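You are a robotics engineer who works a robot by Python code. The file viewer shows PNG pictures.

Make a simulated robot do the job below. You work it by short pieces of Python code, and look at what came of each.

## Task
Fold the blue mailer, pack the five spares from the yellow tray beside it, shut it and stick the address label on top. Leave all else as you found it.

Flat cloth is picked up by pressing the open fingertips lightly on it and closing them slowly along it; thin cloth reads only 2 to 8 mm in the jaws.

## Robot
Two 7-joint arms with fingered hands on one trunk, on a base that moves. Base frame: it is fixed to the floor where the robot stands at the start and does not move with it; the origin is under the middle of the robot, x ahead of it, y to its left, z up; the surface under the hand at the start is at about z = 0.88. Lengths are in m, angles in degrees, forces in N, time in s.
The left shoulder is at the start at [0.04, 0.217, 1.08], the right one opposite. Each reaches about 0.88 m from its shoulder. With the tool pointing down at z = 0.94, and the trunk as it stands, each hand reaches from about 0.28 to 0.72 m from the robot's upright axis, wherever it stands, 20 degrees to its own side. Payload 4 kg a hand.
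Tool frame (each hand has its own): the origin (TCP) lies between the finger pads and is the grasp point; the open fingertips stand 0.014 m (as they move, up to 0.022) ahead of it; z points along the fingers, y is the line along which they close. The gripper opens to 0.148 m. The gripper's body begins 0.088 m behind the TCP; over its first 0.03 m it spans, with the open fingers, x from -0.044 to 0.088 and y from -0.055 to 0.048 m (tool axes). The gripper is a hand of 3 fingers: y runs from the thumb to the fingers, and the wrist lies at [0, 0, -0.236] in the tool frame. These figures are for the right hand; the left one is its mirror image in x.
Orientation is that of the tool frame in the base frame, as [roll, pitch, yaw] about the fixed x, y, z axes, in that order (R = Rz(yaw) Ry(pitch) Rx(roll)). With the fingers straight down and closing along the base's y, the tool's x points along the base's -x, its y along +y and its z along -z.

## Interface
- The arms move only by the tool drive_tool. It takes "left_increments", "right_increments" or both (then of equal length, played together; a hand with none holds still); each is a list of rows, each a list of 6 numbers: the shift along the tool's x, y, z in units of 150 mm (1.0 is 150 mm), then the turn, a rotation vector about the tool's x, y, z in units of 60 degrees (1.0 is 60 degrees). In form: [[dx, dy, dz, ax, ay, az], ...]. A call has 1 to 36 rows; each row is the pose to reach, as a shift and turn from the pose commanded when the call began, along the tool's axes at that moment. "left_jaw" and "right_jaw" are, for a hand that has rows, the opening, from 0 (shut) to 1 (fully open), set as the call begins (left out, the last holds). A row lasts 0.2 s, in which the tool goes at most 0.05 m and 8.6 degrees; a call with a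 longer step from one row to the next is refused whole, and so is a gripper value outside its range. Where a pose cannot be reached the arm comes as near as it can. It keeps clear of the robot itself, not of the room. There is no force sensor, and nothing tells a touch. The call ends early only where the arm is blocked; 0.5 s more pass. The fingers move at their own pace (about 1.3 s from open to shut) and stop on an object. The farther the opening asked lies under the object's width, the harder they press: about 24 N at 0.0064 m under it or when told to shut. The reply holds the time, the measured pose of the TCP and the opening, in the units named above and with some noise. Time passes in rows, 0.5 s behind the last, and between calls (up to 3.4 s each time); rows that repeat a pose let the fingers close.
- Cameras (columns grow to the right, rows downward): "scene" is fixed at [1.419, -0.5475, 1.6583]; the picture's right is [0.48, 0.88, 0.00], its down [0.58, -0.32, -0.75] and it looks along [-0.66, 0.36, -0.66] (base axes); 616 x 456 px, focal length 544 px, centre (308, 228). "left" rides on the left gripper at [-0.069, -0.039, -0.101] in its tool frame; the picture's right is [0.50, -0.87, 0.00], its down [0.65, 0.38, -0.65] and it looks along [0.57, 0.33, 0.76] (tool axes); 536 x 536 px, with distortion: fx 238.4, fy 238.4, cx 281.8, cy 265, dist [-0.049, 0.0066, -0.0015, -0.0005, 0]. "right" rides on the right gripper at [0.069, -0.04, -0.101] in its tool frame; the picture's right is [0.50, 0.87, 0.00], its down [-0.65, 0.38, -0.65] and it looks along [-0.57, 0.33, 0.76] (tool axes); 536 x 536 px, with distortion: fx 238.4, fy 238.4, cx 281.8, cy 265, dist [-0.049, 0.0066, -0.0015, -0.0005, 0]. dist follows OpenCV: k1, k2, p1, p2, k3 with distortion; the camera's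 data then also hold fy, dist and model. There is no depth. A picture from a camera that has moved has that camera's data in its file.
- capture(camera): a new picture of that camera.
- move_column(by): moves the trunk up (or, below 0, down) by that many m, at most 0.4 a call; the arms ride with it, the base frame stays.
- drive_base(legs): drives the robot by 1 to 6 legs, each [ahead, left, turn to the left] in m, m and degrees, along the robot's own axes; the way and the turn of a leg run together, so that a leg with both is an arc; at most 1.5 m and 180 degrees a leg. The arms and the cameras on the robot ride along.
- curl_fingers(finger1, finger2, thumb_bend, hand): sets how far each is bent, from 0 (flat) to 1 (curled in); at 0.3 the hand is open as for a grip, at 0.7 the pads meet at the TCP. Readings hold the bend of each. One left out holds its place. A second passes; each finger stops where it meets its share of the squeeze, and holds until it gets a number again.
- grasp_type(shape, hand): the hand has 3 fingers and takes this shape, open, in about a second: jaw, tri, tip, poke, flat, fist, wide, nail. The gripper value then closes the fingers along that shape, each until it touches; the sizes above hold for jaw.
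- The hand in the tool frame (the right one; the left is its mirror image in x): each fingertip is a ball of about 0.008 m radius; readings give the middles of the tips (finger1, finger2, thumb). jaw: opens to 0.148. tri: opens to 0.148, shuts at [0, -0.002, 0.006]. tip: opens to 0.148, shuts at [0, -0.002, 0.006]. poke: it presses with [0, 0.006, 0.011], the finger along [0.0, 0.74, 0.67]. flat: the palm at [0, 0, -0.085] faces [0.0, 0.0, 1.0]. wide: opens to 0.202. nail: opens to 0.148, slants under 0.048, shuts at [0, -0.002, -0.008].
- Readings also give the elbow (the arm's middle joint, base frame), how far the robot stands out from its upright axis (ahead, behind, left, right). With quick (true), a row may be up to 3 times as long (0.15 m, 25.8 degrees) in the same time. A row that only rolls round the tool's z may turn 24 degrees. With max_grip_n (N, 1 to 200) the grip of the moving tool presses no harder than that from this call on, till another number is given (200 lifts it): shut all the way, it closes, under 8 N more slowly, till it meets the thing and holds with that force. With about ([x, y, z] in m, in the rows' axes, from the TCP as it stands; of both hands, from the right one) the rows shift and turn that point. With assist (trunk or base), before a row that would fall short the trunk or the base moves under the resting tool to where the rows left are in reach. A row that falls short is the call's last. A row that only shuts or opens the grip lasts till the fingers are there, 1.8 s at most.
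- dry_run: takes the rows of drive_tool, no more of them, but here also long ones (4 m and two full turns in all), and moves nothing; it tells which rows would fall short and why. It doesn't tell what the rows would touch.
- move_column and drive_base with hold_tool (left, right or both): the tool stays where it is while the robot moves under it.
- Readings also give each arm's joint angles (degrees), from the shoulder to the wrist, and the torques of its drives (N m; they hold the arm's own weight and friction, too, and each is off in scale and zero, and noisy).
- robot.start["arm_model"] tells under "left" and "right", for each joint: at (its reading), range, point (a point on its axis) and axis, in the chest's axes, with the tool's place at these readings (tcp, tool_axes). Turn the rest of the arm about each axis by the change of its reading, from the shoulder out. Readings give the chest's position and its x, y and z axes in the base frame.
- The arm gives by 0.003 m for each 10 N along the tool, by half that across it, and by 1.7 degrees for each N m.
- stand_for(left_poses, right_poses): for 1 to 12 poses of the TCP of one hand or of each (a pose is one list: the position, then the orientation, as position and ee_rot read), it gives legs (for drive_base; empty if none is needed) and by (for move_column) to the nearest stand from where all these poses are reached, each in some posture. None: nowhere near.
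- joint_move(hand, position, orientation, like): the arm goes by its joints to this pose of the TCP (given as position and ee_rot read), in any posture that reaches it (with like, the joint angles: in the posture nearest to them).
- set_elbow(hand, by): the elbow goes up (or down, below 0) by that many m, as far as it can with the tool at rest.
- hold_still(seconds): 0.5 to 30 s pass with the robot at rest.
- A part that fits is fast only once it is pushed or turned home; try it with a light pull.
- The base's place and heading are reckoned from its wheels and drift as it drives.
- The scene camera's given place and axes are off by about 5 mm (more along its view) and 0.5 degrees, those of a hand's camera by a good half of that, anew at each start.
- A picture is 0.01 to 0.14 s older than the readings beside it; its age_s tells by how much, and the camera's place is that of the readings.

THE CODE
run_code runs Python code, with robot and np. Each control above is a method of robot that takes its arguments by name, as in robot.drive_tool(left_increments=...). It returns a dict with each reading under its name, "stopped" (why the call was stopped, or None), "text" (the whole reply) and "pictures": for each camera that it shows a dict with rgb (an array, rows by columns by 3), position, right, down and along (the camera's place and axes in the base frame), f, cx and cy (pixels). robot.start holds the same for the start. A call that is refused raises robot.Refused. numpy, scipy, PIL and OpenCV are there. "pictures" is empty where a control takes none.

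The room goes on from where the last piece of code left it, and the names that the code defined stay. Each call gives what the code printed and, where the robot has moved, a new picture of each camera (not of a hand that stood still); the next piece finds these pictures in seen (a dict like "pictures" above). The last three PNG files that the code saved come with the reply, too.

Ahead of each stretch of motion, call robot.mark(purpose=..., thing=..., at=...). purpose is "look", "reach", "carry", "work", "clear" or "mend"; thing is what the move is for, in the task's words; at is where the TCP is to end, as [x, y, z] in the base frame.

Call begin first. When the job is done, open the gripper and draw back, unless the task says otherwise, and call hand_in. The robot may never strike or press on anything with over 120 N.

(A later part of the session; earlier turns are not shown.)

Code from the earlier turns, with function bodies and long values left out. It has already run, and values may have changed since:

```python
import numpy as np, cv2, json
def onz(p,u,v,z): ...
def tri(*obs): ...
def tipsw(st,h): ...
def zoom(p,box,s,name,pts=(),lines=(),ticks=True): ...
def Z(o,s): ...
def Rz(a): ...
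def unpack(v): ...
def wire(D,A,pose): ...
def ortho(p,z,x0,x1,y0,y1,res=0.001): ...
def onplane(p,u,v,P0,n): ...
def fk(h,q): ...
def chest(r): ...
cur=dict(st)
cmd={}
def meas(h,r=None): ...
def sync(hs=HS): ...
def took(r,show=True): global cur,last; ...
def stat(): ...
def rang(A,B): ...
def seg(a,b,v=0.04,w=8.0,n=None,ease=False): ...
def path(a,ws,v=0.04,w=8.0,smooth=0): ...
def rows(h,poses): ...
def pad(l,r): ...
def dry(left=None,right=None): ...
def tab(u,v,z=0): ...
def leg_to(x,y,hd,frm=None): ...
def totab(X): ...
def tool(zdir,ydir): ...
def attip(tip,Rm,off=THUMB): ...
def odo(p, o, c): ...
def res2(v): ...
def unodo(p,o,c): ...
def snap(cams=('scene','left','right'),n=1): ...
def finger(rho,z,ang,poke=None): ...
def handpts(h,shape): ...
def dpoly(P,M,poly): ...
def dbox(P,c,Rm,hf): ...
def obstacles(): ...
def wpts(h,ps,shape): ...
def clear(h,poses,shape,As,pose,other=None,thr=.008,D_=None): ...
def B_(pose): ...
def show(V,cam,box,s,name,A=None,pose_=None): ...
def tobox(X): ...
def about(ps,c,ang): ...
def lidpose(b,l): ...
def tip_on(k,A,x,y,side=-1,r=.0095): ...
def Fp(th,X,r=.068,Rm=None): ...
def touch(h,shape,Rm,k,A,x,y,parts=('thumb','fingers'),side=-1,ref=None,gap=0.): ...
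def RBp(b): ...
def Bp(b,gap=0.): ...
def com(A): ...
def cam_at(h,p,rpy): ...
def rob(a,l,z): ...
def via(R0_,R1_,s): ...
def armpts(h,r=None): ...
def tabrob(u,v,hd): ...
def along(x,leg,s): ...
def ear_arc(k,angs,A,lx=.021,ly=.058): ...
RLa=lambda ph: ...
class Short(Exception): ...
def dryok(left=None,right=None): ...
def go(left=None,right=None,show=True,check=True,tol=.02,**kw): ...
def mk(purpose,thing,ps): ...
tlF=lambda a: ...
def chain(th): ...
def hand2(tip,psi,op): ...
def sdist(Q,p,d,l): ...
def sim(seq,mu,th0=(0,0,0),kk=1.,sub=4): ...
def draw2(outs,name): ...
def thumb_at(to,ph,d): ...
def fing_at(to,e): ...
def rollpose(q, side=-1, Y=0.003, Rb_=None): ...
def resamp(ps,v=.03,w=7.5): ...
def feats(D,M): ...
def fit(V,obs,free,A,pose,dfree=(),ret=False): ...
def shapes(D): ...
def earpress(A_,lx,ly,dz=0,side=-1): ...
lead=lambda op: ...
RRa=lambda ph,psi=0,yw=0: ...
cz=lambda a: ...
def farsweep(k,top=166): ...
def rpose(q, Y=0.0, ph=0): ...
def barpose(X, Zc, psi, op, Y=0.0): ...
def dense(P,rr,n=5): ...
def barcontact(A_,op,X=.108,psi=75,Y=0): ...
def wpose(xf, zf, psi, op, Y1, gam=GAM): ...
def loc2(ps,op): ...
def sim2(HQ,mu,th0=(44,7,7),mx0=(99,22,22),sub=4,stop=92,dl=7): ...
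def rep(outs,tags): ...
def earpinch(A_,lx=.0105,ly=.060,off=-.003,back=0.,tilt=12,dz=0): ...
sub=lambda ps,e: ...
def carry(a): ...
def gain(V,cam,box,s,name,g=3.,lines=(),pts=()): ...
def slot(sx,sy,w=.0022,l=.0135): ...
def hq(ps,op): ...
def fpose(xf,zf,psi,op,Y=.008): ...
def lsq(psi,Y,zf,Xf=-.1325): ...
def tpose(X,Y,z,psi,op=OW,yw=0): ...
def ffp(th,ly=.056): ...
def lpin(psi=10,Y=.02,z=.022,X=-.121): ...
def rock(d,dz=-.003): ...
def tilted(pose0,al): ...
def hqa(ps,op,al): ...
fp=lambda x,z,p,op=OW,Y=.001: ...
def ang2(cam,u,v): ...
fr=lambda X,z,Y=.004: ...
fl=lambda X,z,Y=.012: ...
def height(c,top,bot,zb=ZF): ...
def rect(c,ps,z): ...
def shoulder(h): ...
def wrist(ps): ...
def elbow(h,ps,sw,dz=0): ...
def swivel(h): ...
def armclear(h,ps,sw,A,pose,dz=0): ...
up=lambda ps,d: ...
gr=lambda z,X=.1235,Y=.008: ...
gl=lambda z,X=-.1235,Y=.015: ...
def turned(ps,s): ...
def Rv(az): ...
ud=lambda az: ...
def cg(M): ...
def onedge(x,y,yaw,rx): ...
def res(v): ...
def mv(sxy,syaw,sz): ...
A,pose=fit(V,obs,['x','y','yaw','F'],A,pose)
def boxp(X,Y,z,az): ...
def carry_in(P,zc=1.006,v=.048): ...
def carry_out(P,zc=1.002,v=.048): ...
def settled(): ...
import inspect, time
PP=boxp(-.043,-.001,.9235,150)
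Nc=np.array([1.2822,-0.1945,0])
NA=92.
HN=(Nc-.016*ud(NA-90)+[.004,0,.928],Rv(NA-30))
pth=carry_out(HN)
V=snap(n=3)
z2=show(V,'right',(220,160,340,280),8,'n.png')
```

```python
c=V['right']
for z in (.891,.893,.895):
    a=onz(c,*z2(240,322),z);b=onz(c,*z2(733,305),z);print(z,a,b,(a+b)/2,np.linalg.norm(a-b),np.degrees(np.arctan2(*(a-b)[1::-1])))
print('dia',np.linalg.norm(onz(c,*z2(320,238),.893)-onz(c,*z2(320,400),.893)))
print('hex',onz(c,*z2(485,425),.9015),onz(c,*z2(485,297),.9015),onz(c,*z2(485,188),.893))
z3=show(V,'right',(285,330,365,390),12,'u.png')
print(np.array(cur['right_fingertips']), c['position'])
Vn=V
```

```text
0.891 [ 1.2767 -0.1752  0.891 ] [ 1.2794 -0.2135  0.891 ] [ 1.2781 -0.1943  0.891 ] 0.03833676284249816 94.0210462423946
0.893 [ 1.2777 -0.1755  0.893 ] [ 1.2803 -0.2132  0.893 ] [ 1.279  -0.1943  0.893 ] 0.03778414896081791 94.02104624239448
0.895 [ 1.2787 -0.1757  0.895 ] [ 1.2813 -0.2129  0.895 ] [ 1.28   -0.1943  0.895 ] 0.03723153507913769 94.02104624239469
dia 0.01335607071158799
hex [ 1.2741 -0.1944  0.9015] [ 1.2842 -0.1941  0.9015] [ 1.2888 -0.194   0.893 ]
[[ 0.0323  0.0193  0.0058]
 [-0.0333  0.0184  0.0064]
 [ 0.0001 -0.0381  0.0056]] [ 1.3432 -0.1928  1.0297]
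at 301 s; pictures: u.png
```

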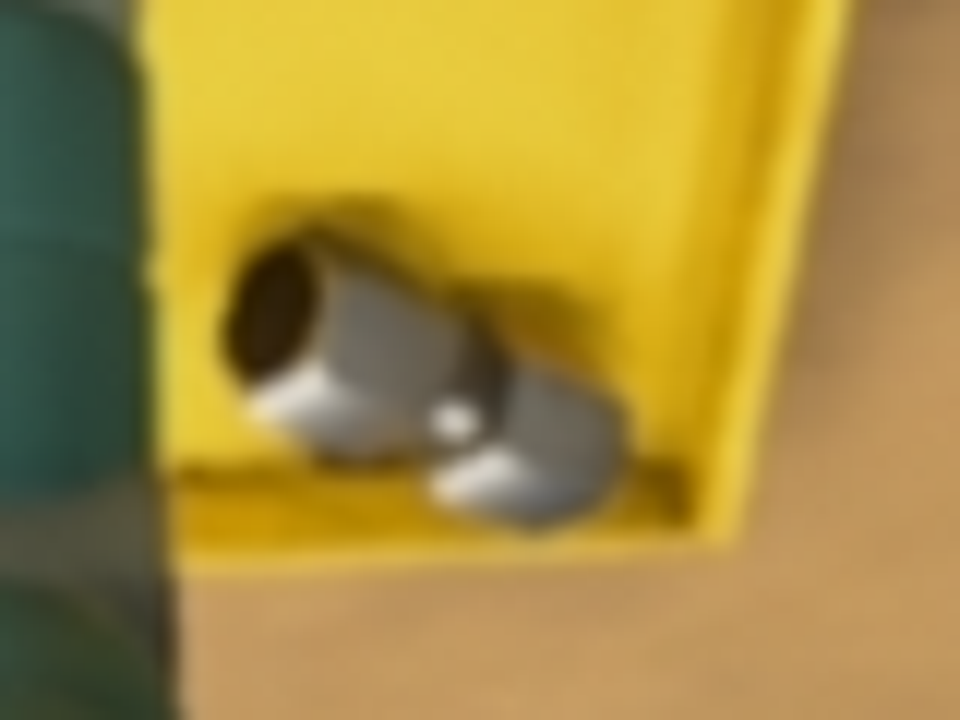

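```python
GN=(np.array([1.2684,-0.1955,0.8978]),Rv(64))
mk('reach','threaded nipple (spare)',GN)
go(right=resamp([cmd['right'],(*up(GN,.008),.016),(*GN,.008)]))
print(settled(),tipsw(cur,'right'))
V=snap(('right',),n=3)
z2=Z((190,150),5); zoom(V['right'],(190,150,390,330),5,'n.png',settled()+np.array(cur['right_fingertips'])@meas('right')[1].T,())
```

```text
left [ 0.4385 -0.1655  1.0228] [179.9, 0.0, -106.7] err mm [0.4 1.1 0.2] deg [-0.1 -0.   0.2] gap 0.0597 bend [0.54, 0.54, 0.54] 
   q [122.6, 20.2, -118.8, 70.5, -88.9, 104.3, -106.8] tau [19.54, 0.36, 5.38, -3.45, -0.03, 0.0, 0.02] elb [0.3077, -0.4194, 1.2655]
right [ 1.2643 -0.1945  0.8994] [179.8, -0.1, -26.0] err mm [-4.1  1.   1.6] deg [-0.2  0.1  0. ] gap 0.061 bend [0.54, 0.54, 0.53] 
   q [112.9, 74.7, -112.1, 61.2, -122.4, 113.6, -17.3] tau [7.84, -5.69, 6.52, 0.05, 0.22, -0.23, 0.09] elb [1.2008, -0.4722, 1.1228]
t 302.2 chest [0.6731, -0.7075, 1.0845]
[ 1.2643 -0.1953  0.8999] [[ 1.2849 -0.226   0.8937]
 [ 1.2263 -0.1965  0.893 ]
 [ 1.2811 -0.1603  0.8937]]
at 302 s; pictures: scene, right, n.png
```

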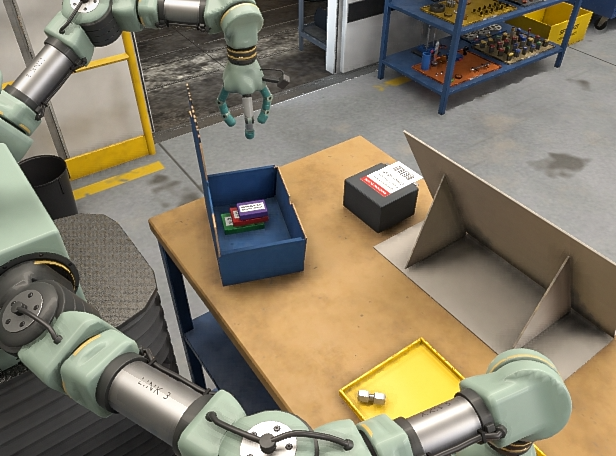

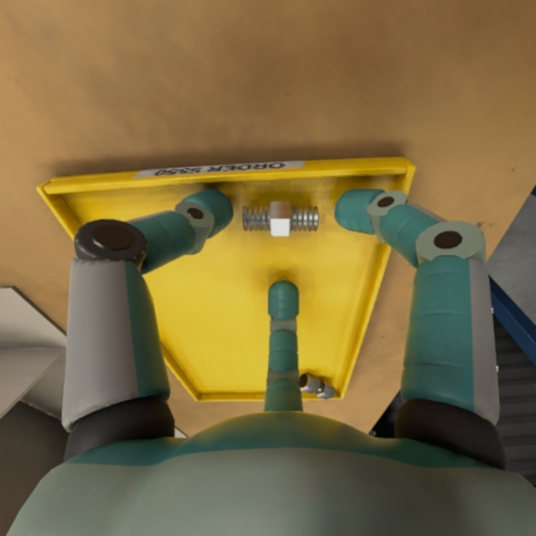

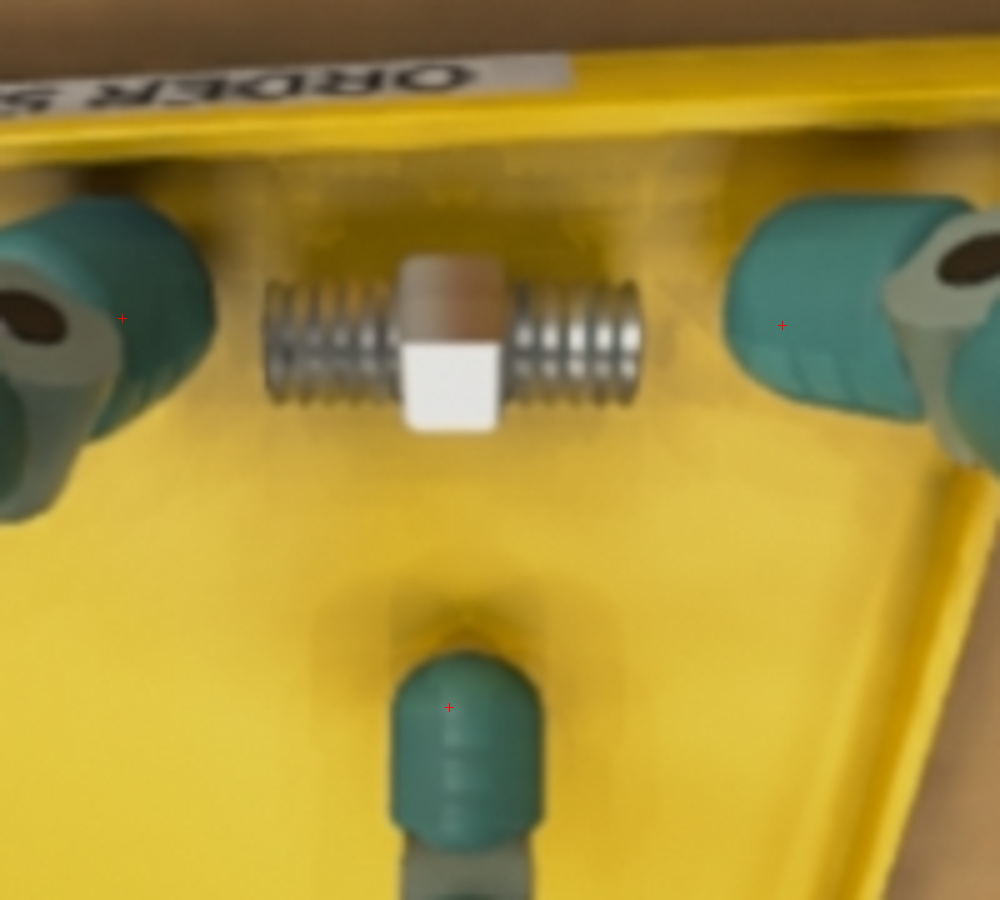

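```python
go(right=[GN]*7,right_jaw=0.0,max_grip_n=10)
print(settled(),np.array(cur['right_fingertips']))
V=snap(('right',),n=3)
z2=Z((190,150),5); zoom(V['right'],(190,150,390,330),5,'n.png',settled()+np.array(cur['right_fingertips'])@meas('right')[1].T,())
```

```text
left [ 0.4384 -0.1655  1.0228] [179.9, 0.0, -106.7] err mm [0.3 1.1 0.2] deg [-0.1 -0.   0.2] gap 0.0597 bend [0.54, 0.54, 0.54] 
   q [122.6, 20.1, -118.8, 70.5, -88.9, 104.3, -106.8] tau [19.27, 0.88, 4.64, -3.25, -0.04, -0.04, 0.07] elb [0.3077, -0.4194, 1.2655]
right [ 1.264  -0.1947  0.8995] [179.8, 0.0, -26.0] err mm [-4.4  0.8  1.7] deg [-0.2  0.  -0. ] gap 0.0325 bend [0.58, 0.69, 0.59] 
   q [112.9, 74.7, -112.1, 61.1, -122.3, 113.6, -17.3] tau [8.04, -5.71, 5.53, -0.21, -0.14, -0.31, -0.01] elb [1.2008, -0.4722, 1.1228]
t 304.7 chest [0.6727, -0.7076, 1.0845]
[ 1.2639 -0.1954  0.9   ] [[ 0.0268  0.0158  0.0058]
 [-0.0086  0.0054  0.0061]
 [ 0.     -0.0278  0.0058]]
at 305 s; pictures: scene, right, n.png
```

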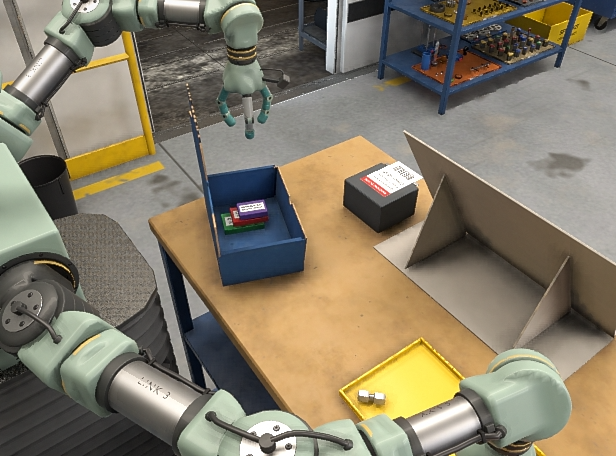

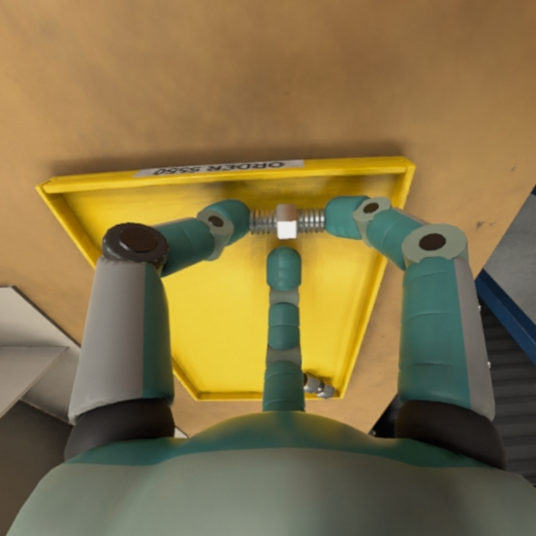

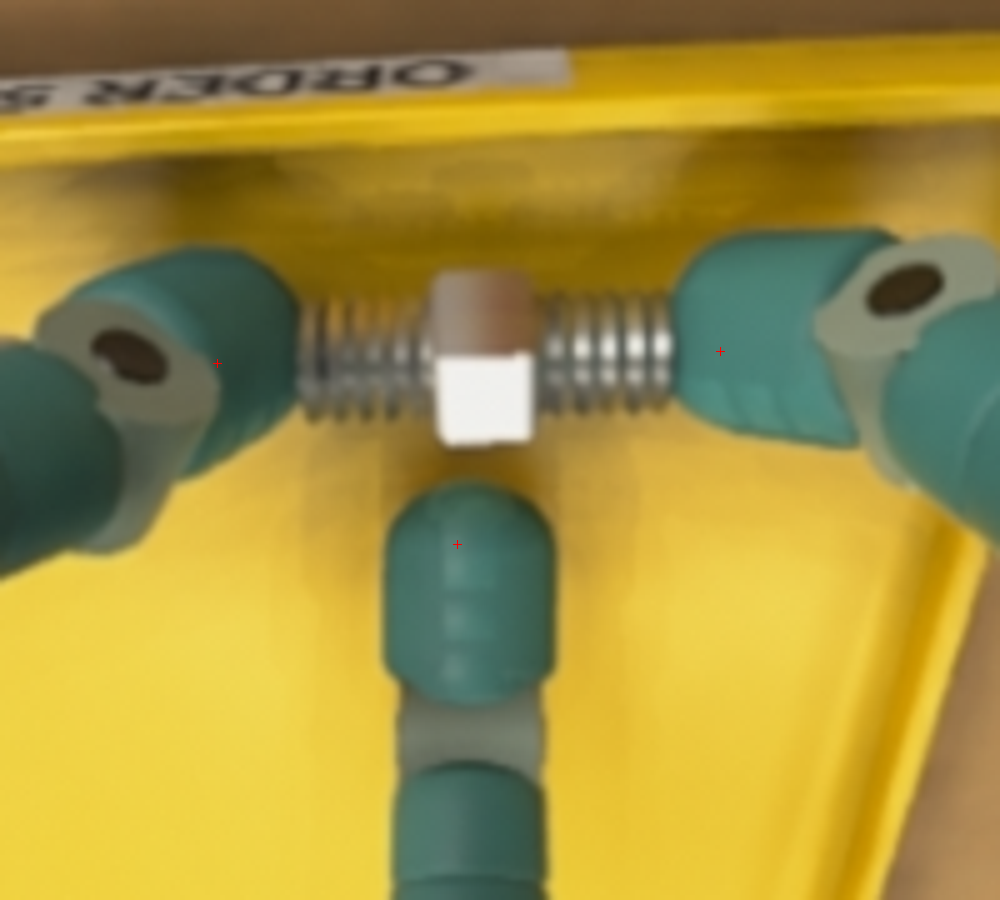

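```python
PN=boxp(.038,.016,.8985,150)
clear('right',[PN],.38,A,pose,other=('left',cmd['left'],.4))
mk('carry','threaded nipple (spare) into the mailer',PN)
go(right=resamp([cmd['right'],(*up(GN,.008),.008),(*up(GN,.03),.02)]))
print(np.array(cur['right_fingertips']))
pth=carry_in(PN)
print(len(pth),dryok(None,pth))
clear('right',pth,.3,A,pose,other=('left',cmd['left'],.4))
print(swivel('right'))
for sw in (-10,0,10,20):
    print(sw,armclear('right',PN,sw,A,pose))
```

```text
right ('thumb', 'base') min 0.4 mm at 0 rows 0 - 0
   right ('thumb', 'table') min 3.0 mm at 0 rows 0 - 0
   right ('fingers', 'base') min 0.4 mm at 0 rows 0 - 0
   right ('fingers', 'table') min 3.0 mm at 0 rows 0 - 0
left [ 0.4383 -0.1655  1.0229] [179.9, 0.0, -106.7] err mm [0.2 1.1 0.3] deg [-0.1 -0.   0.2] gap 0.0597 bend [0.54, 0.54, 0.54] 
   q [122.6, 20.2, -118.8, 70.5, -88.9, 104.3, -106.8] tau [18.61, -0.39, 5.71, -3.47, -0.14, -0.02, 0.08] elb [0.3077, -0.4194, 1.2655]
right [ 1.2662 -0.1936  0.9299] [179.8, 0.0, -26.1] err mm [-2.2  1.9  2.1] deg [-0.2 -0.   0.1] gap 0.0288 bend [0.59, 0.73, 0.6] 
   q [117.4, 73.6, -113.2, 59.3, -125.6, 119.0, -21.1] tau [9.18, -8.22, 5.92, -0.5, 0.08, 0.03, -0.08] elb [1.2035, -0.4675, 1.1326]
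t 305.8 chest [0.673, -0.7074, 1.0845]
[[ 0.024   0.015   0.0061]
 [-0.0012  0.0011  0.0033]
 [-0.0009 -0.0247  0.005 ]]
18 (True, 'every row is in reach\nright fingertips at the last pose, as now bent (base frame): [[0.706, -0.242, 0.893], [0.678, -0.251, 0.896], [0.66, -0.232, 0.894]]')
   right ('thumb', 'base') min 0.4 mm at 17 rows 17 - 17
   right ('thumb', 'table') min 3.0 mm at 17 rows 17 - 17
   right ('fingers', 'base') min 0.4 mm at 17 rows 17 - 17
   right ('fingers', 'table') min 3.0 mm at 17 rows 17 - 17
0
-10 {'T': 0.097, 'L': 0.098, 'dN': 0.182, 'dF': 0.105}
0 {'T': 0.097, 'L': 0.098, 'dN': 0.182, 'dF': 0.106}
10 {'T': 0.097, 'L': 0.098, 'dN': 0.182, 'dF': 0.107}
20 {'T': 0.097, 'L': 0.098, 'dN': 0.182, 'dF': 0.108}
at 306 s; pictures: scene, right
```

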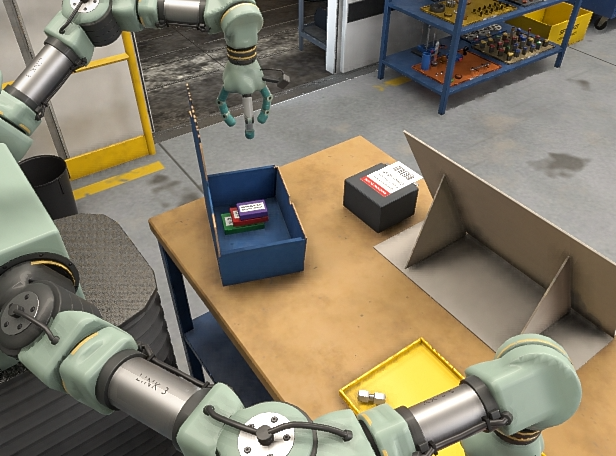

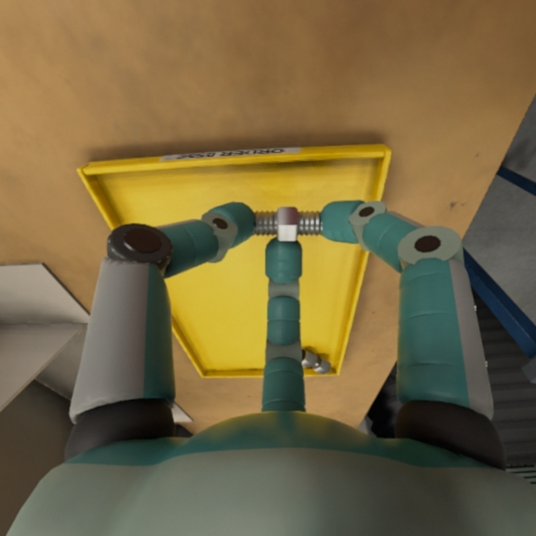

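```python
PN=boxp(.038,.016,.8990,150)
go(right=carry_in(PN))
print(settled(),tobox(settled()),np.array(cur['right_fingertips']))
```

```text
left [ 0.4367 -0.1654  1.0241] [179.9, 0.0, -106.7] err mm [-1.4  1.2  1.5] deg [-0.1 -0.   0.2] gap 0.0597 bend [0.54, 0.54, 0.54] 
   q [122.8, 20.1, -118.8, 70.6, -88.9, 104.4, -106.7] tau [19.19, -0.49, 5.18, -3.05, -0.17, 0.01, -0.05] elb [0.3077, -0.4208, 1.2654]
right [ 0.6787 -0.249   0.9   ] [179.9, -0.2, 46.7] err mm [-2.9 -0.2  1. ] deg [-0.1  0.2 -0.2] gap 0.0279 bend [0.59, 0.73, 0.6] 
   q [101.7, 24.9, -95.7, 106.5, -113.3, 104.5, 9.8] tau [12.75, 1.29, 7.69, -0.1, 0.04, -0.22, 0.06] elb [0.9585, -0.2909, 1.1501]
t 310.6 chest [0.6713, -0.7062, 1.084]
[ 0.6784 -0.2494  0.8987] [0.0379 0.0154 0.0161] [[ 0.0248  0.0146  0.0052]
 [-0.0012  0.0011  0.0033]
 [-0.0009 -0.0247  0.005 ]]
at 311 s; pictures: scene, right
```

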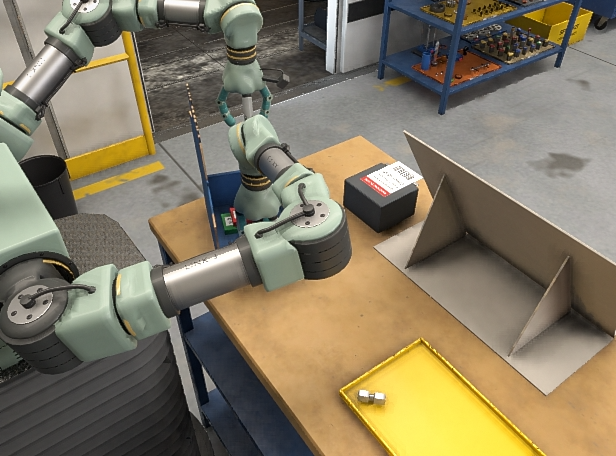

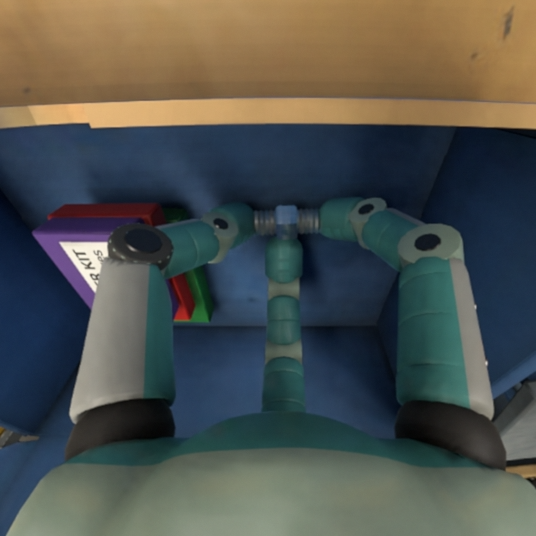

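```python
mk('clear','threaded nipple (spare)',PN)
go(right=[PN]*3,right_jaw=.37)
print(np.array(cur['right_fingertips']))
Uc=np.array([1.079,-0.245,0]);UAz=53.
HU=(Uc+.0094*ud(UAz)+[.003,0,.928],Rv(UAz))
pth=carry_out(HU)
print(len(pth),dryok(None,pth))
clear('right',pth,.37,A,pose,other=('left',cmd['left'],.4))
```

```text
left [ 0.4367 -0.1654  1.0241] [179.9, 0.0, -106.7] err mm [-1.4  1.2  1.5] deg [-0.1 -0.   0.2] gap 0.0597 bend [0.54, 0.54, 0.54] 
   q [122.8, 20.1, -118.8, 70.6, -88.9, 104.4, -106.7] tau [18.88, 0.65, 5.1, -3.44, -0.11, -0.05, 0.07] elb [0.3077, -0.4208, 1.2654]
right [ 0.6787 -0.2491  0.9   ] [179.9, -0.2, 46.7] err mm [-2.9 -0.3  1. ] deg [-0.1  0.2 -0.2] gap 0.0552 bend [0.55, 0.56, 0.55] 
   q [101.7, 24.9, -95.7, 106.5, -113.3, 104.5, 9.8] tau [13.0, 0.35, 7.39, -0.57, 0.15, -0.1, 0.01] elb [0.9585, -0.2909, 1.1501]
t 312.1 chest [0.6713, -0.7062, 1.084]
[[ 0.0311  0.0174  0.0061]
 [-0.0305  0.017   0.0061]
 [ 0.0002 -0.036   0.0057]]
15 (True, 'every row is in reach\nright fingertips at the last pose, as now bent (base frame): [[1.098, -0.27, 0.923], [1.05, -0.233, 0.923], [1.106, -0.208, 0.923]]')
at 312 s; pictures: scene, right
```

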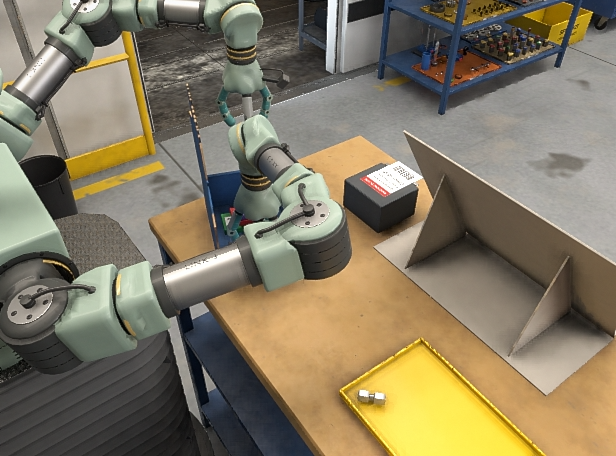

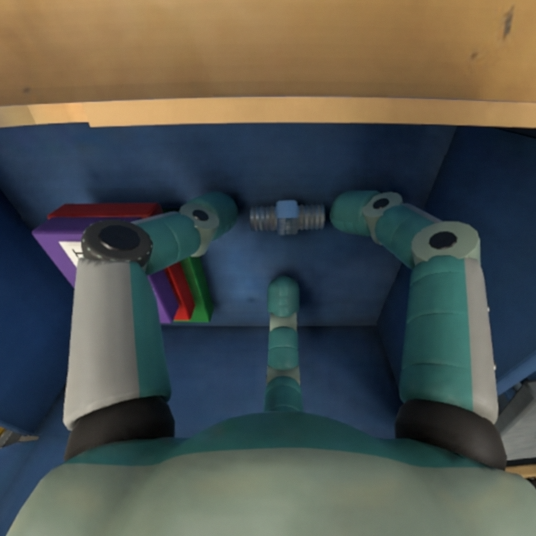

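```python
mk('reach','hex union (spare)',HU)
go(right=pth)
V=snap(n=3);Vu=V
z2=Z((190,150),5); zoom(V['right'],(190,150,390,330),5,'n.png',settled()+np.array(cur['right_fingertips'])@meas('right')[1].T,())
print(settled())
```

```text
left [ 0.4377 -0.1654  1.0231] [179.9, 0.0, -106.7] err mm [-0.4  1.2  0.5] deg [-0.1 -0.   0.2] gap 0.0597 bend [0.54, 0.54, 0.54] 
   q [122.6, 20.1, -118.8, 70.4, -88.9, 104.4, -106.9] tau [19.13, -0.27, 4.79, -3.61, -0.21, -0.09, 0.07] elb [0.308, -0.4193, 1.2627]
right [ 1.0843 -0.2366  0.928 ] [179.9, -0.2, -36.9] err mm [-3.4  0.9  0. ] deg [-0.1  0.2 -0.1] gap 0.0552 bend [0.55, 0.55, 0.55] 
   q [114.9, 77.2, -104.6, 102.6, -124.5, 121.6, 28.9] tau [7.83, -5.85, 7.54, -0.15, 0.19, -0.23, 0.04] elb [1.212, -0.4846, 1.1212]
t 316.5 chest [0.6751, -0.7071, 1.0826]
[ 1.0827 -0.2375  0.9276]
at 316 s; pictures: scene, right, n.png
```

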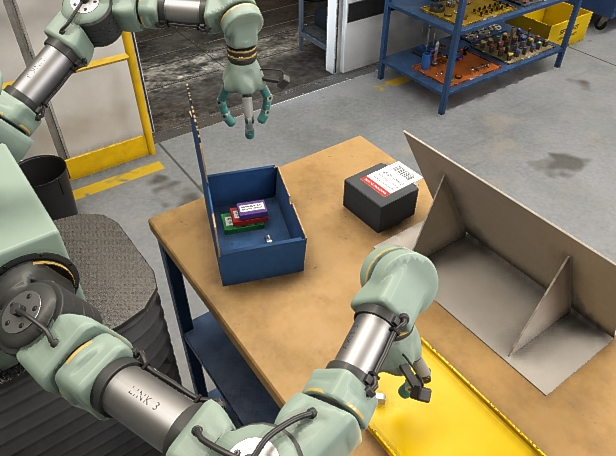

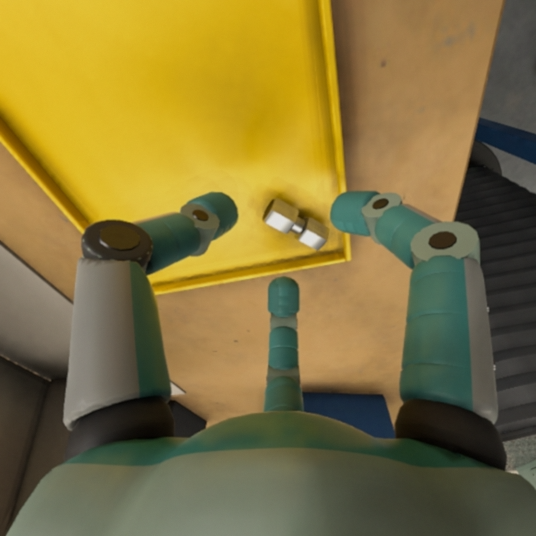

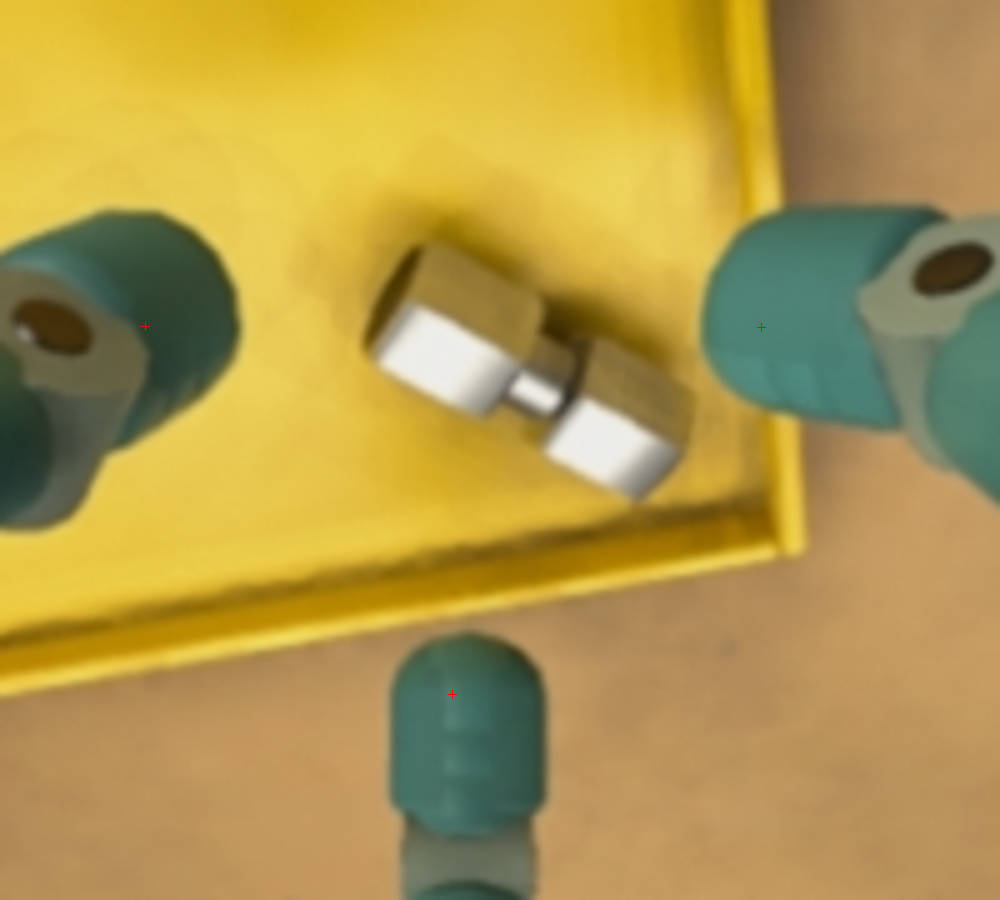

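```python
c=V['right']
for zt in (.901,.903):
    n1=rect(c,[z2(412,303),z2(515,358),z2(475,413),z2(372,358)],zt)
    n2=rect(c,[z2(583,396),z2(680,450),z2(638,500),z2(545,450)],zt)
    d=n1.mean(0)-n2.mean(0);print('centre',(n1.mean(0)+n2.mean(0))/2,np.linalg.norm(d),np.degrees(np.arctan2(d[1],d[0])))
print('corner line',onz(c,*z2(432,243),.8935),onz(c,*z2(543,300),.8935),onz(c,*z2(598,340),.8935),onz(c,*z2(693,398),.8935))
L0=onz(c,*z2(0,642),.884);L1=onz(c,*z2(765,503),.884);print('left rim foot',L0,L1,np.degrees(np.arctan2(*(L0-L1)[1::-1])))
print(height(c,z2(775,540),z2(765,503),.884),height(c,z2(300,628),z2(300,585),.884))
for zz in (.890,.893): print('near rim top inner',onz(c,*z2(778,540),zz),onz(c,*z2(738,0),zz),'left',onz(c,*z2(0,680),zz))
# cross-check by triangulation with the view from the nipple
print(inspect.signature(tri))
```

```text
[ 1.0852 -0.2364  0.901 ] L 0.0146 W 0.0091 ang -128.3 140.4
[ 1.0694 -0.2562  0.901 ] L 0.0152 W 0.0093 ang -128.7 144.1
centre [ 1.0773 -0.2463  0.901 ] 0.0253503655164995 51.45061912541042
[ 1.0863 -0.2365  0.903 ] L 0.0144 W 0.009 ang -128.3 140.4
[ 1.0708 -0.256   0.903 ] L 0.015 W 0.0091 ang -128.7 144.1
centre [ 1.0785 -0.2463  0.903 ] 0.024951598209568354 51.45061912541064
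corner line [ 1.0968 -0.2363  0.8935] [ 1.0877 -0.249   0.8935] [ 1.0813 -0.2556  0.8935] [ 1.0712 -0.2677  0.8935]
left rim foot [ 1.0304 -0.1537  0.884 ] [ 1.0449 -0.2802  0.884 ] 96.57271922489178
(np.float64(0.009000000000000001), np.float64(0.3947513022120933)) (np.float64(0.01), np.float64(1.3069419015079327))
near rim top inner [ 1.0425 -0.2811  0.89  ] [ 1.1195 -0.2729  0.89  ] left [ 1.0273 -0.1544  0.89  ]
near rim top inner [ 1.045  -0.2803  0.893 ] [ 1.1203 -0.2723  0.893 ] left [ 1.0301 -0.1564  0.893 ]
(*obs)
at 316 s; pictures: none, as the robot has not moved
```

```python
GU=(np.array([1.0872,-0.2391,0.8980]),Rv(51.5))
mk('reach','hex union (spare)',GU)
go(right=resamp([cmd['right'],(*up(GU,.019),.006),(*up(GU,.007),.012),(*GU,.007)]),right_jaw=.235)
V=snap(('right',),n=3)
z2=Z((190,150),5); zoom(V['right'],(190,150,390,330),5,'n.png',settled()+np.array(cur['right_fingertips'])@meas('right')[1].T,())
print(settled(),np.array(cur['right_fingertips']))
```

```text
left [ 0.4379 -0.1654  1.0231] [179.9, 0.0, -106.7] err mm [-0.2  1.2  0.5] deg [-0.1 -0.   0.2] gap 0.0597 bend [0.54, 0.54, 0.54] 
   q [122.6, 20.1, -118.8, 70.4, -88.9, 104.4, -106.9] tau [19.57, 0.26, 5.58, -3.67, -0.15, -0.03, 0.03] elb [0.308, -0.4193, 1.2627]
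right [ 1.0835 -0.239   0.8989] [179.7, -0.2, -38.3] err mm [-3.7  0.1  0.9] deg [-0.3  0.2 -0.2] gap 0.0344 bend [0.62, 0.62, 0.61] 
   q [110.4, 78.2, -104.2, 104.2, -123.4, 116.2, 33.8] tau [7.46, -3.95, 7.47, -0.36, 0.1, -0.18, 0.03] elb [1.2127, -0.4895, 1.1145]
t 317.6 chest [0.6752, -0.7071, 1.0826]
[ 1.0829 -0.2408  0.8983] [[ 0.02    0.012   0.0053]
 [-0.0209  0.012   0.0045]
 [-0.0002 -0.0234  0.0049]]
at 318 s; pictures: scene, right, n.png
```

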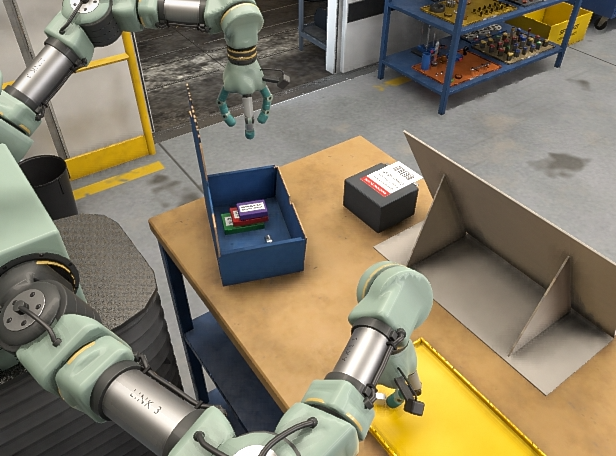

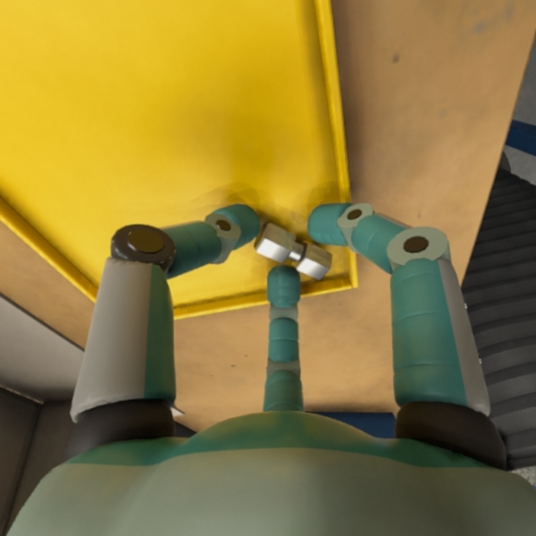

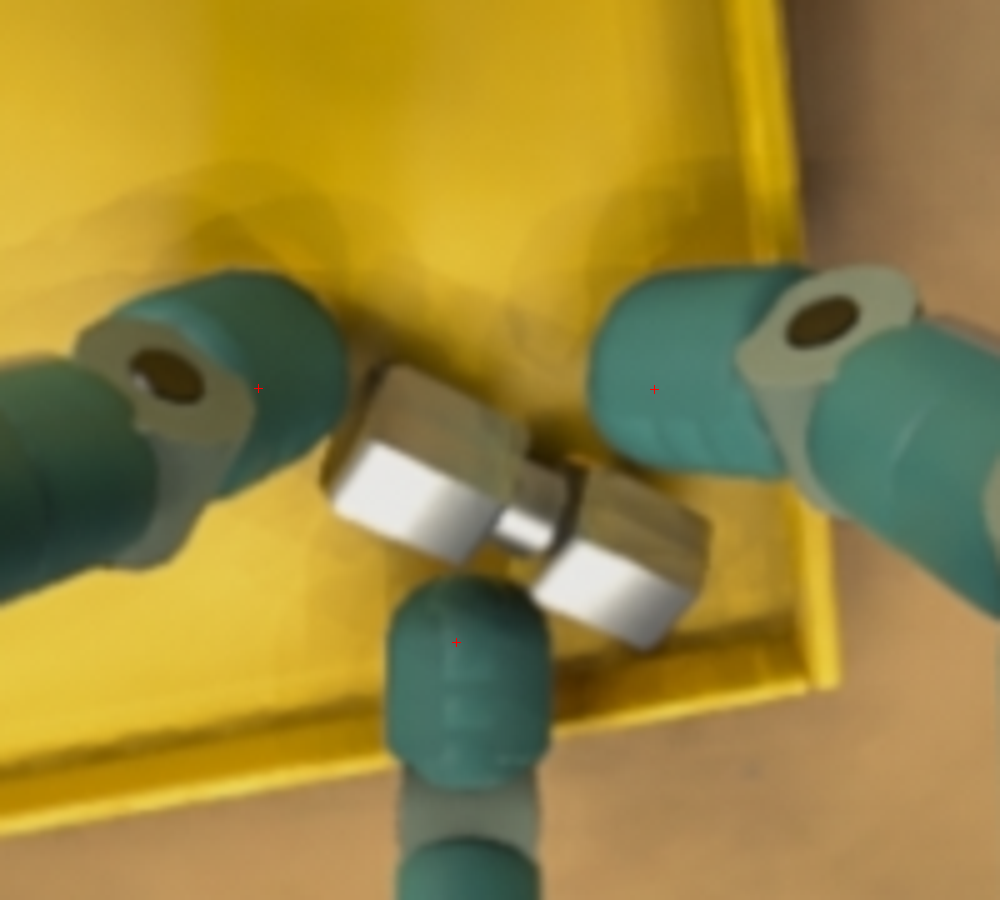

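```python
go(right=[GU]*6,right_jaw=0.0,max_grip_n=10,show=False)
print(settled(),np.array(cur['right_fingertips']))
V=snap(('right',),n=3)
z2=Z((190,150),5); zoom(V['right'],(190,150,390,330),5,'n.png',settled()+np.array(cur['right_fingertips'])@meas('right')[1].T,())
PU=boxp(.05,-.014,.8985,165)
clear('right',[PU],.27,A,pose,other=('left',cmd['left'],.4))
```

```text
[ 1.0831 -0.2408  0.898 ] [[ 0.0139  0.008   0.0045]
 [-0.0162  0.0095  0.0044]
 [ 0.0001 -0.0167  0.0048]]
   right ('thumb', 'base') min 0.4 mm at 0 rows 0 - 0
   right ('thumb', 'table') min 3.0 mm at 0 rows 0 - 0
   right ('fingers', 'base') min 0.4 mm at 0 rows 0 - 0
   right ('fingers', 'B') min 1.6 mm at 0 rows 0 - 0
   right ('fingers', 'table') min 3.0 mm at 0 rows 0 - 0
   right ('body', 'L') min 7.6 mm at 0 rows 0 - 0
   right ('body', 'T') min 5.0 mm at 0 rows 0 - 0
at 319 s; pictures: scene, right, n.png
```

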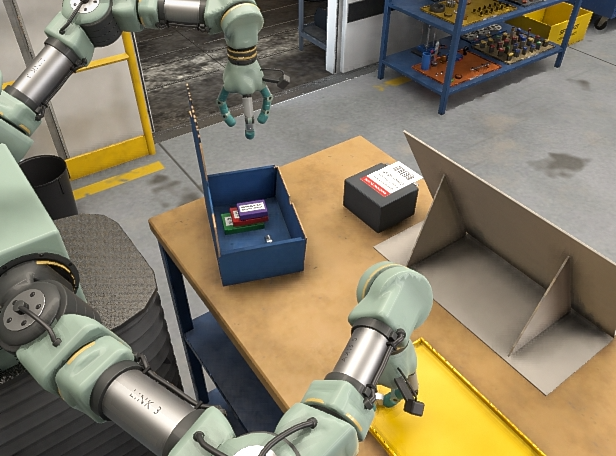

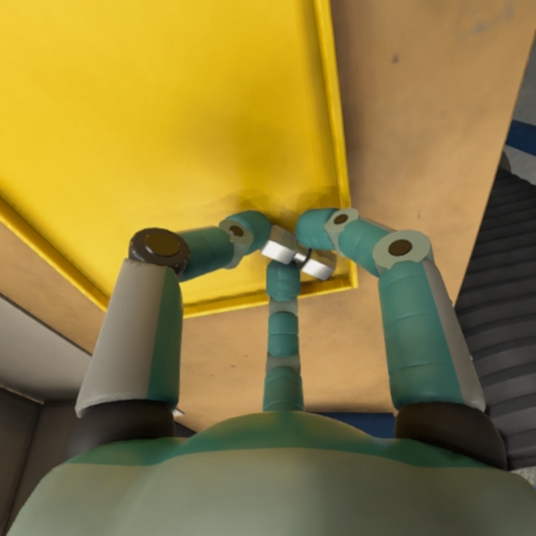

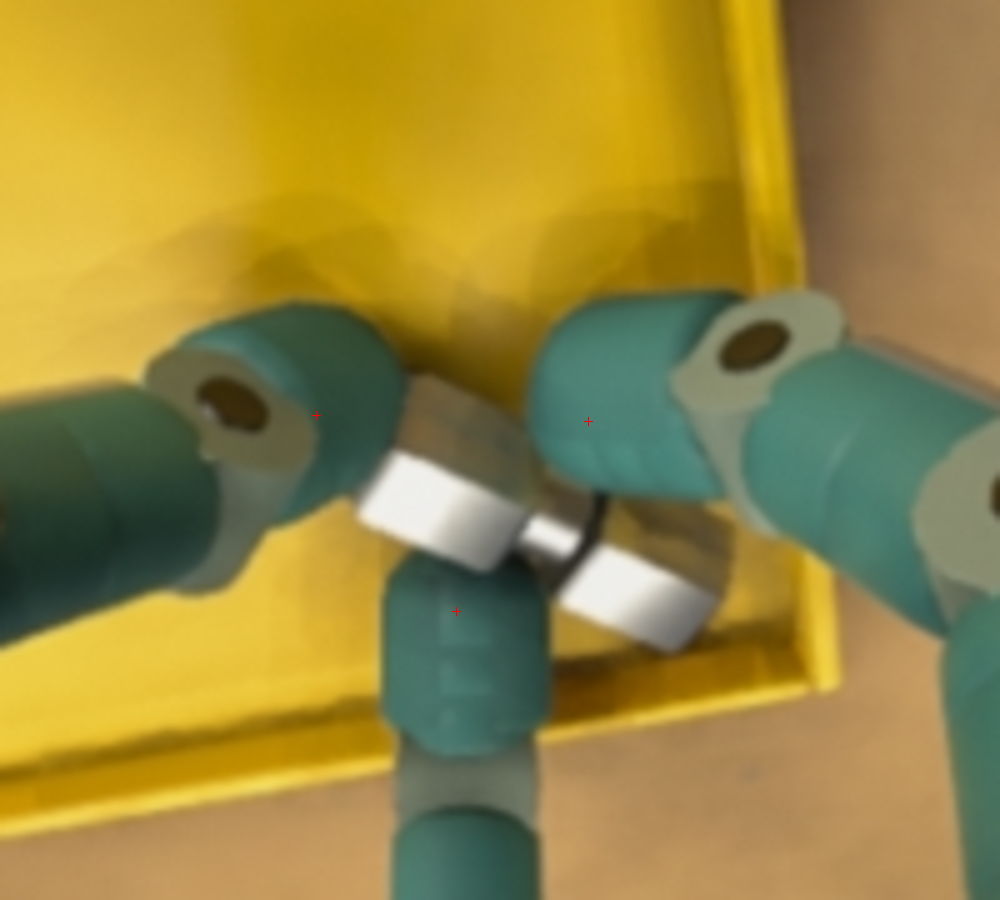

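```python
PU=boxp(.052,-.009,.8982,178)
clear('right',[PU],.25,A,pose,other=('left',cmd['left'],.4))
mk('carry','hex union (spare) into the mailer',PU)
go(right=resamp([cmd['right'],(*up(GU,.008),.008),(*up(GU,.03),.02)]))
print(np.array(cur['right_fingertips']))
pth=carry_in(PU)
print(len(pth),dryok(None,pth))
clear('right',pth,.15,A,pose,other=('left',cmd['left'],.4))
print(swivel('right'))
for sw in (-10,0,10,20):
    print(sw,armclear('right',PU,sw,A,pose))
```

```text
right ('thumb', 'base') min 0.1 mm at 0 rows 0 - 0
   right ('thumb', 'table') min 2.7 mm at 0 rows 0 - 0
   right ('fingers', 'base') min 0.1 mm at 0 rows 0 - 0
   right ('fingers', 'table') min 2.7 mm at 0 rows 0 - 0
left [ 0.4378 -0.1655  1.0231] [179.9, 0.0, -106.7] err mm [-0.3  1.1  0.5] deg [-0.1 -0.   0.2] gap 0.0597 bend [0.54, 0.54, 0.54] 
   q [122.7, 20.1, -118.8, 70.4, -88.9, 104.4, -106.9] tau [19.02, 0.2, 4.58, -2.77, -0.13, -0.08, 0.02] elb [0.308, -0.4193, 1.2627]
right [ 1.084  -0.2376  0.9274] [179.8, -0.1, -38.3] err mm [-3.2  1.5 -0.6] deg [-0.2  0.1 -0.2] gap 0.0198 bend [0.68, 0.67, 0.66] 
   q [114.0, 77.5, -103.5, 102.9, -124.9, 122.1, 30.3] tau [8.35, -5.77, 7.3, -0.26, 0.08, 0.09, -0.06] elb [1.2094, -0.4884, 1.1226]
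t 320.2 chest [0.6752, -0.7071, 1.0826]
[[ 0.0113  0.0063  0.004 ]
 [-0.0129  0.0076  0.0032]
 [-0.0002 -0.0125  0.0043]]
19 (True, 'every row is in reach\nright fingertips at the last pose, as now bent (base frame): [[0.695, -0.267, 0.895], [0.689, -0.291, 0.895], [0.675, -0.274, 0.895]]')
   right ('thumb', 'base') min 0.1 mm at 18 rows 18 - 18
   right ('thumb', 'table') min 2.7 mm at 18 rows 18 - 18
   right ('fingers', 'base') min 0.1 mm at 18 rows 18 - 18
   right ('fingers', 'table') min 2.7 mm at 18 rows 18 - 18
-3
-10 {'T': 0.072, 'L': 0.073, 'dN': 0.183, 'dF': 0.084}
0 {'T': 0.072, 'L': 0.073, 'dN': 0.183, 'dF': 0.085}
10 {'T': 0.072, 'L': 0.073, 'dN': 0.183, 'dF': 0.085}
20 {'T': 0.072, 'L': 0.073, 'dN': 0.183, 'dF': 0.086}
at 320 s; pictures: scene, right
```

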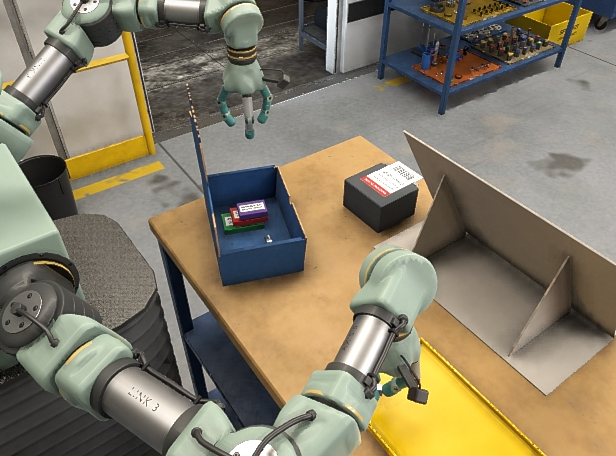

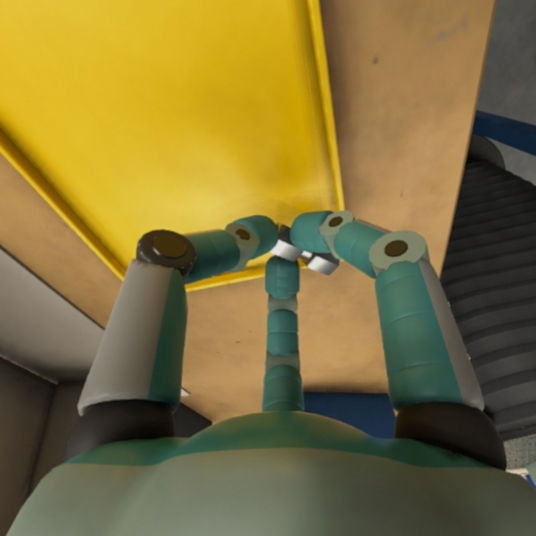

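```python
V=snap(('right','scene'),n=4)
z2=Z((230,190),8); zoom(V['right'],(230,190,360,310),8,'n.png',settled()+np.array(cur['right_fingertips'])@meas('right')[1].T,())
zoom(V['scene'],(350,360,430,420),12,'s.png',settled()+np.array(cur['right_fingertips'])@meas('right')[1].T,())
r=robot.capture(camera='right');print({k:v for k,v in r.items() if k!='pictures'})
```

```text
{'stopped': None, 'text': 'taken', 'taken': ''}
at 320 s; pictures: n.png, s.png
```

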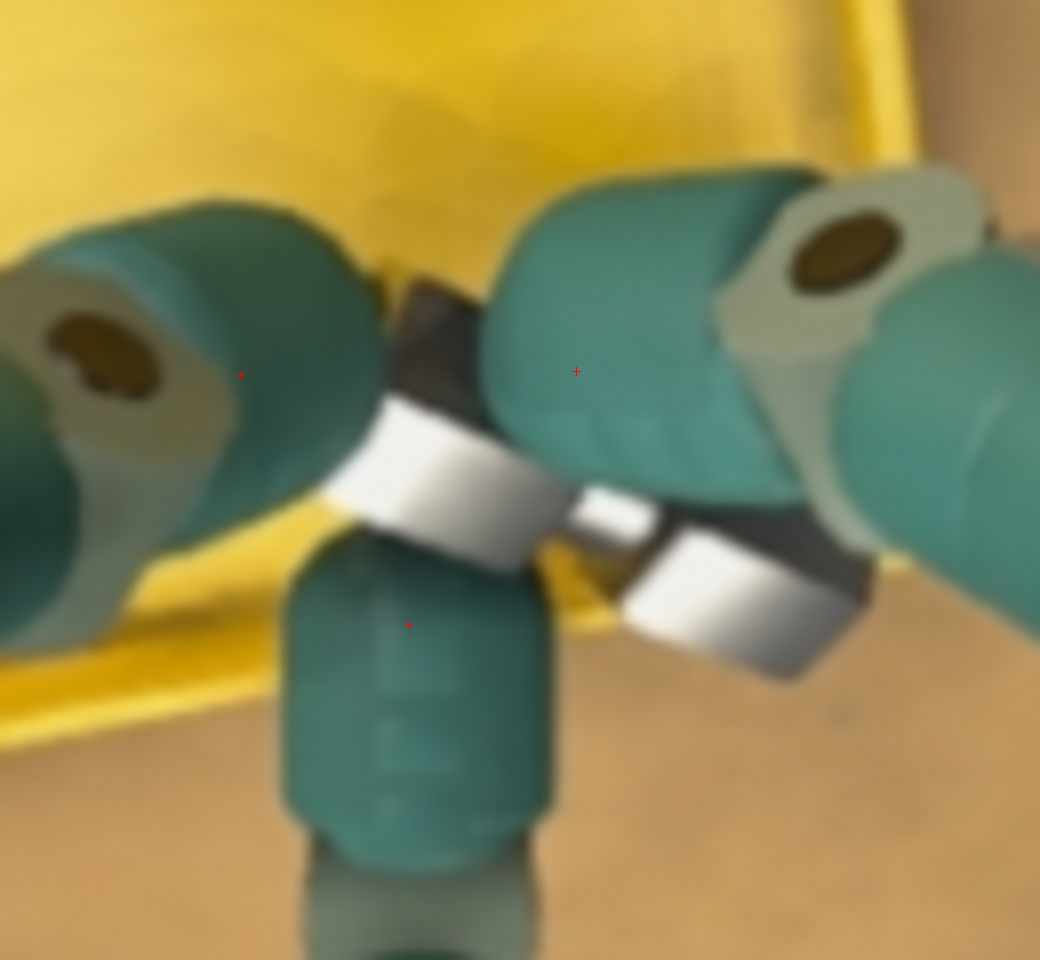

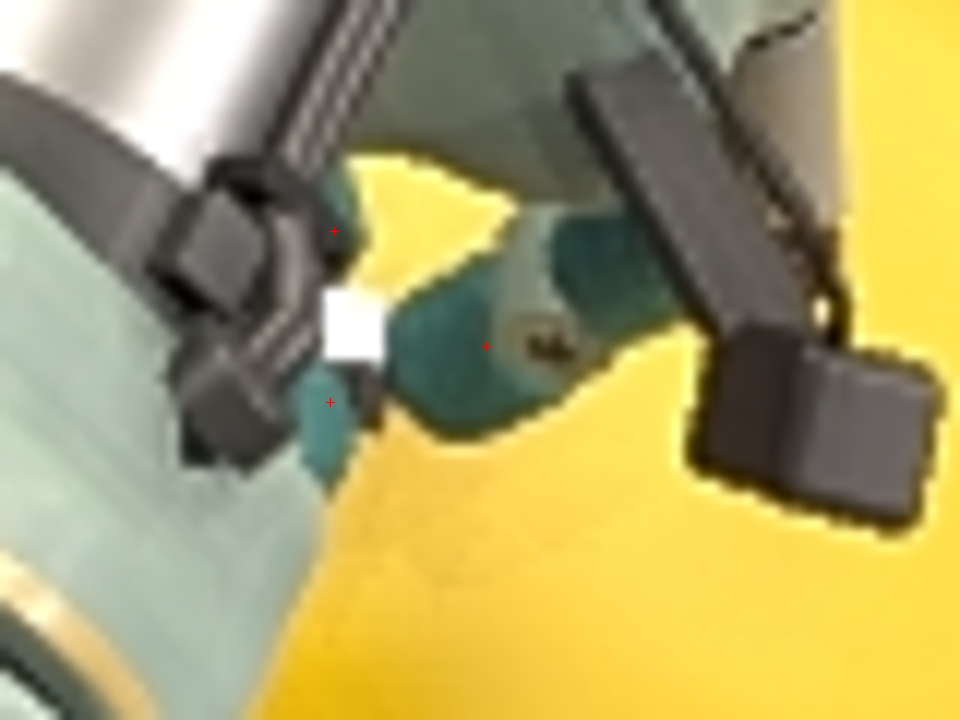

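```python
PU=boxp(.052,-.008,.8985,178)
go(right=carry_in(PU))
print(settled(),tobox(settled()),np.array(cur['right_fingertips']))
```

```text
left [ 0.4368 -0.1658  1.0242] [179.9, 0.1, -106.7] err mm [-1.3  0.8  1.6] deg [-0.1 -0.1  0.2] gap 0.0597 bend [0.54, 0.54, 0.54] 
   q [122.6, 20.2, -118.8, 70.7, -88.9, 104.2, -106.5] tau [17.98, -0.29, 5.02, -3.6, -0.08, 0.02, -0.06] elb [0.3084, -0.4216, 1.2619]
right [ 0.686  -0.2748  0.9018] [179.9, 0.0, 74.6] err mm [-3.6  0.6  3.3] deg [-0.1  0.  -0.1] gap 0.0189 bend [0.68, 0.67, 0.66] 
   q [102.4, 26.1, -95.8, 112.6, -112.4, 103.4, -12.8] tau [11.24, 0.67, 5.29, -0.16, 0.28, -0.02, -0.08] elb [0.9637, -0.29, 1.157]
t 324.6 chest [0.6724, -0.7073, 1.0847]
[ 0.6849 -0.2754  0.9015] [ 0.0503 -0.0084  0.0189] [[ 0.0113  0.0063  0.004 ]
 [-0.0129  0.0076  0.0032]
 [ 0.0001 -0.013   0.0042]]
at 325 s; pictures: scene, right
```

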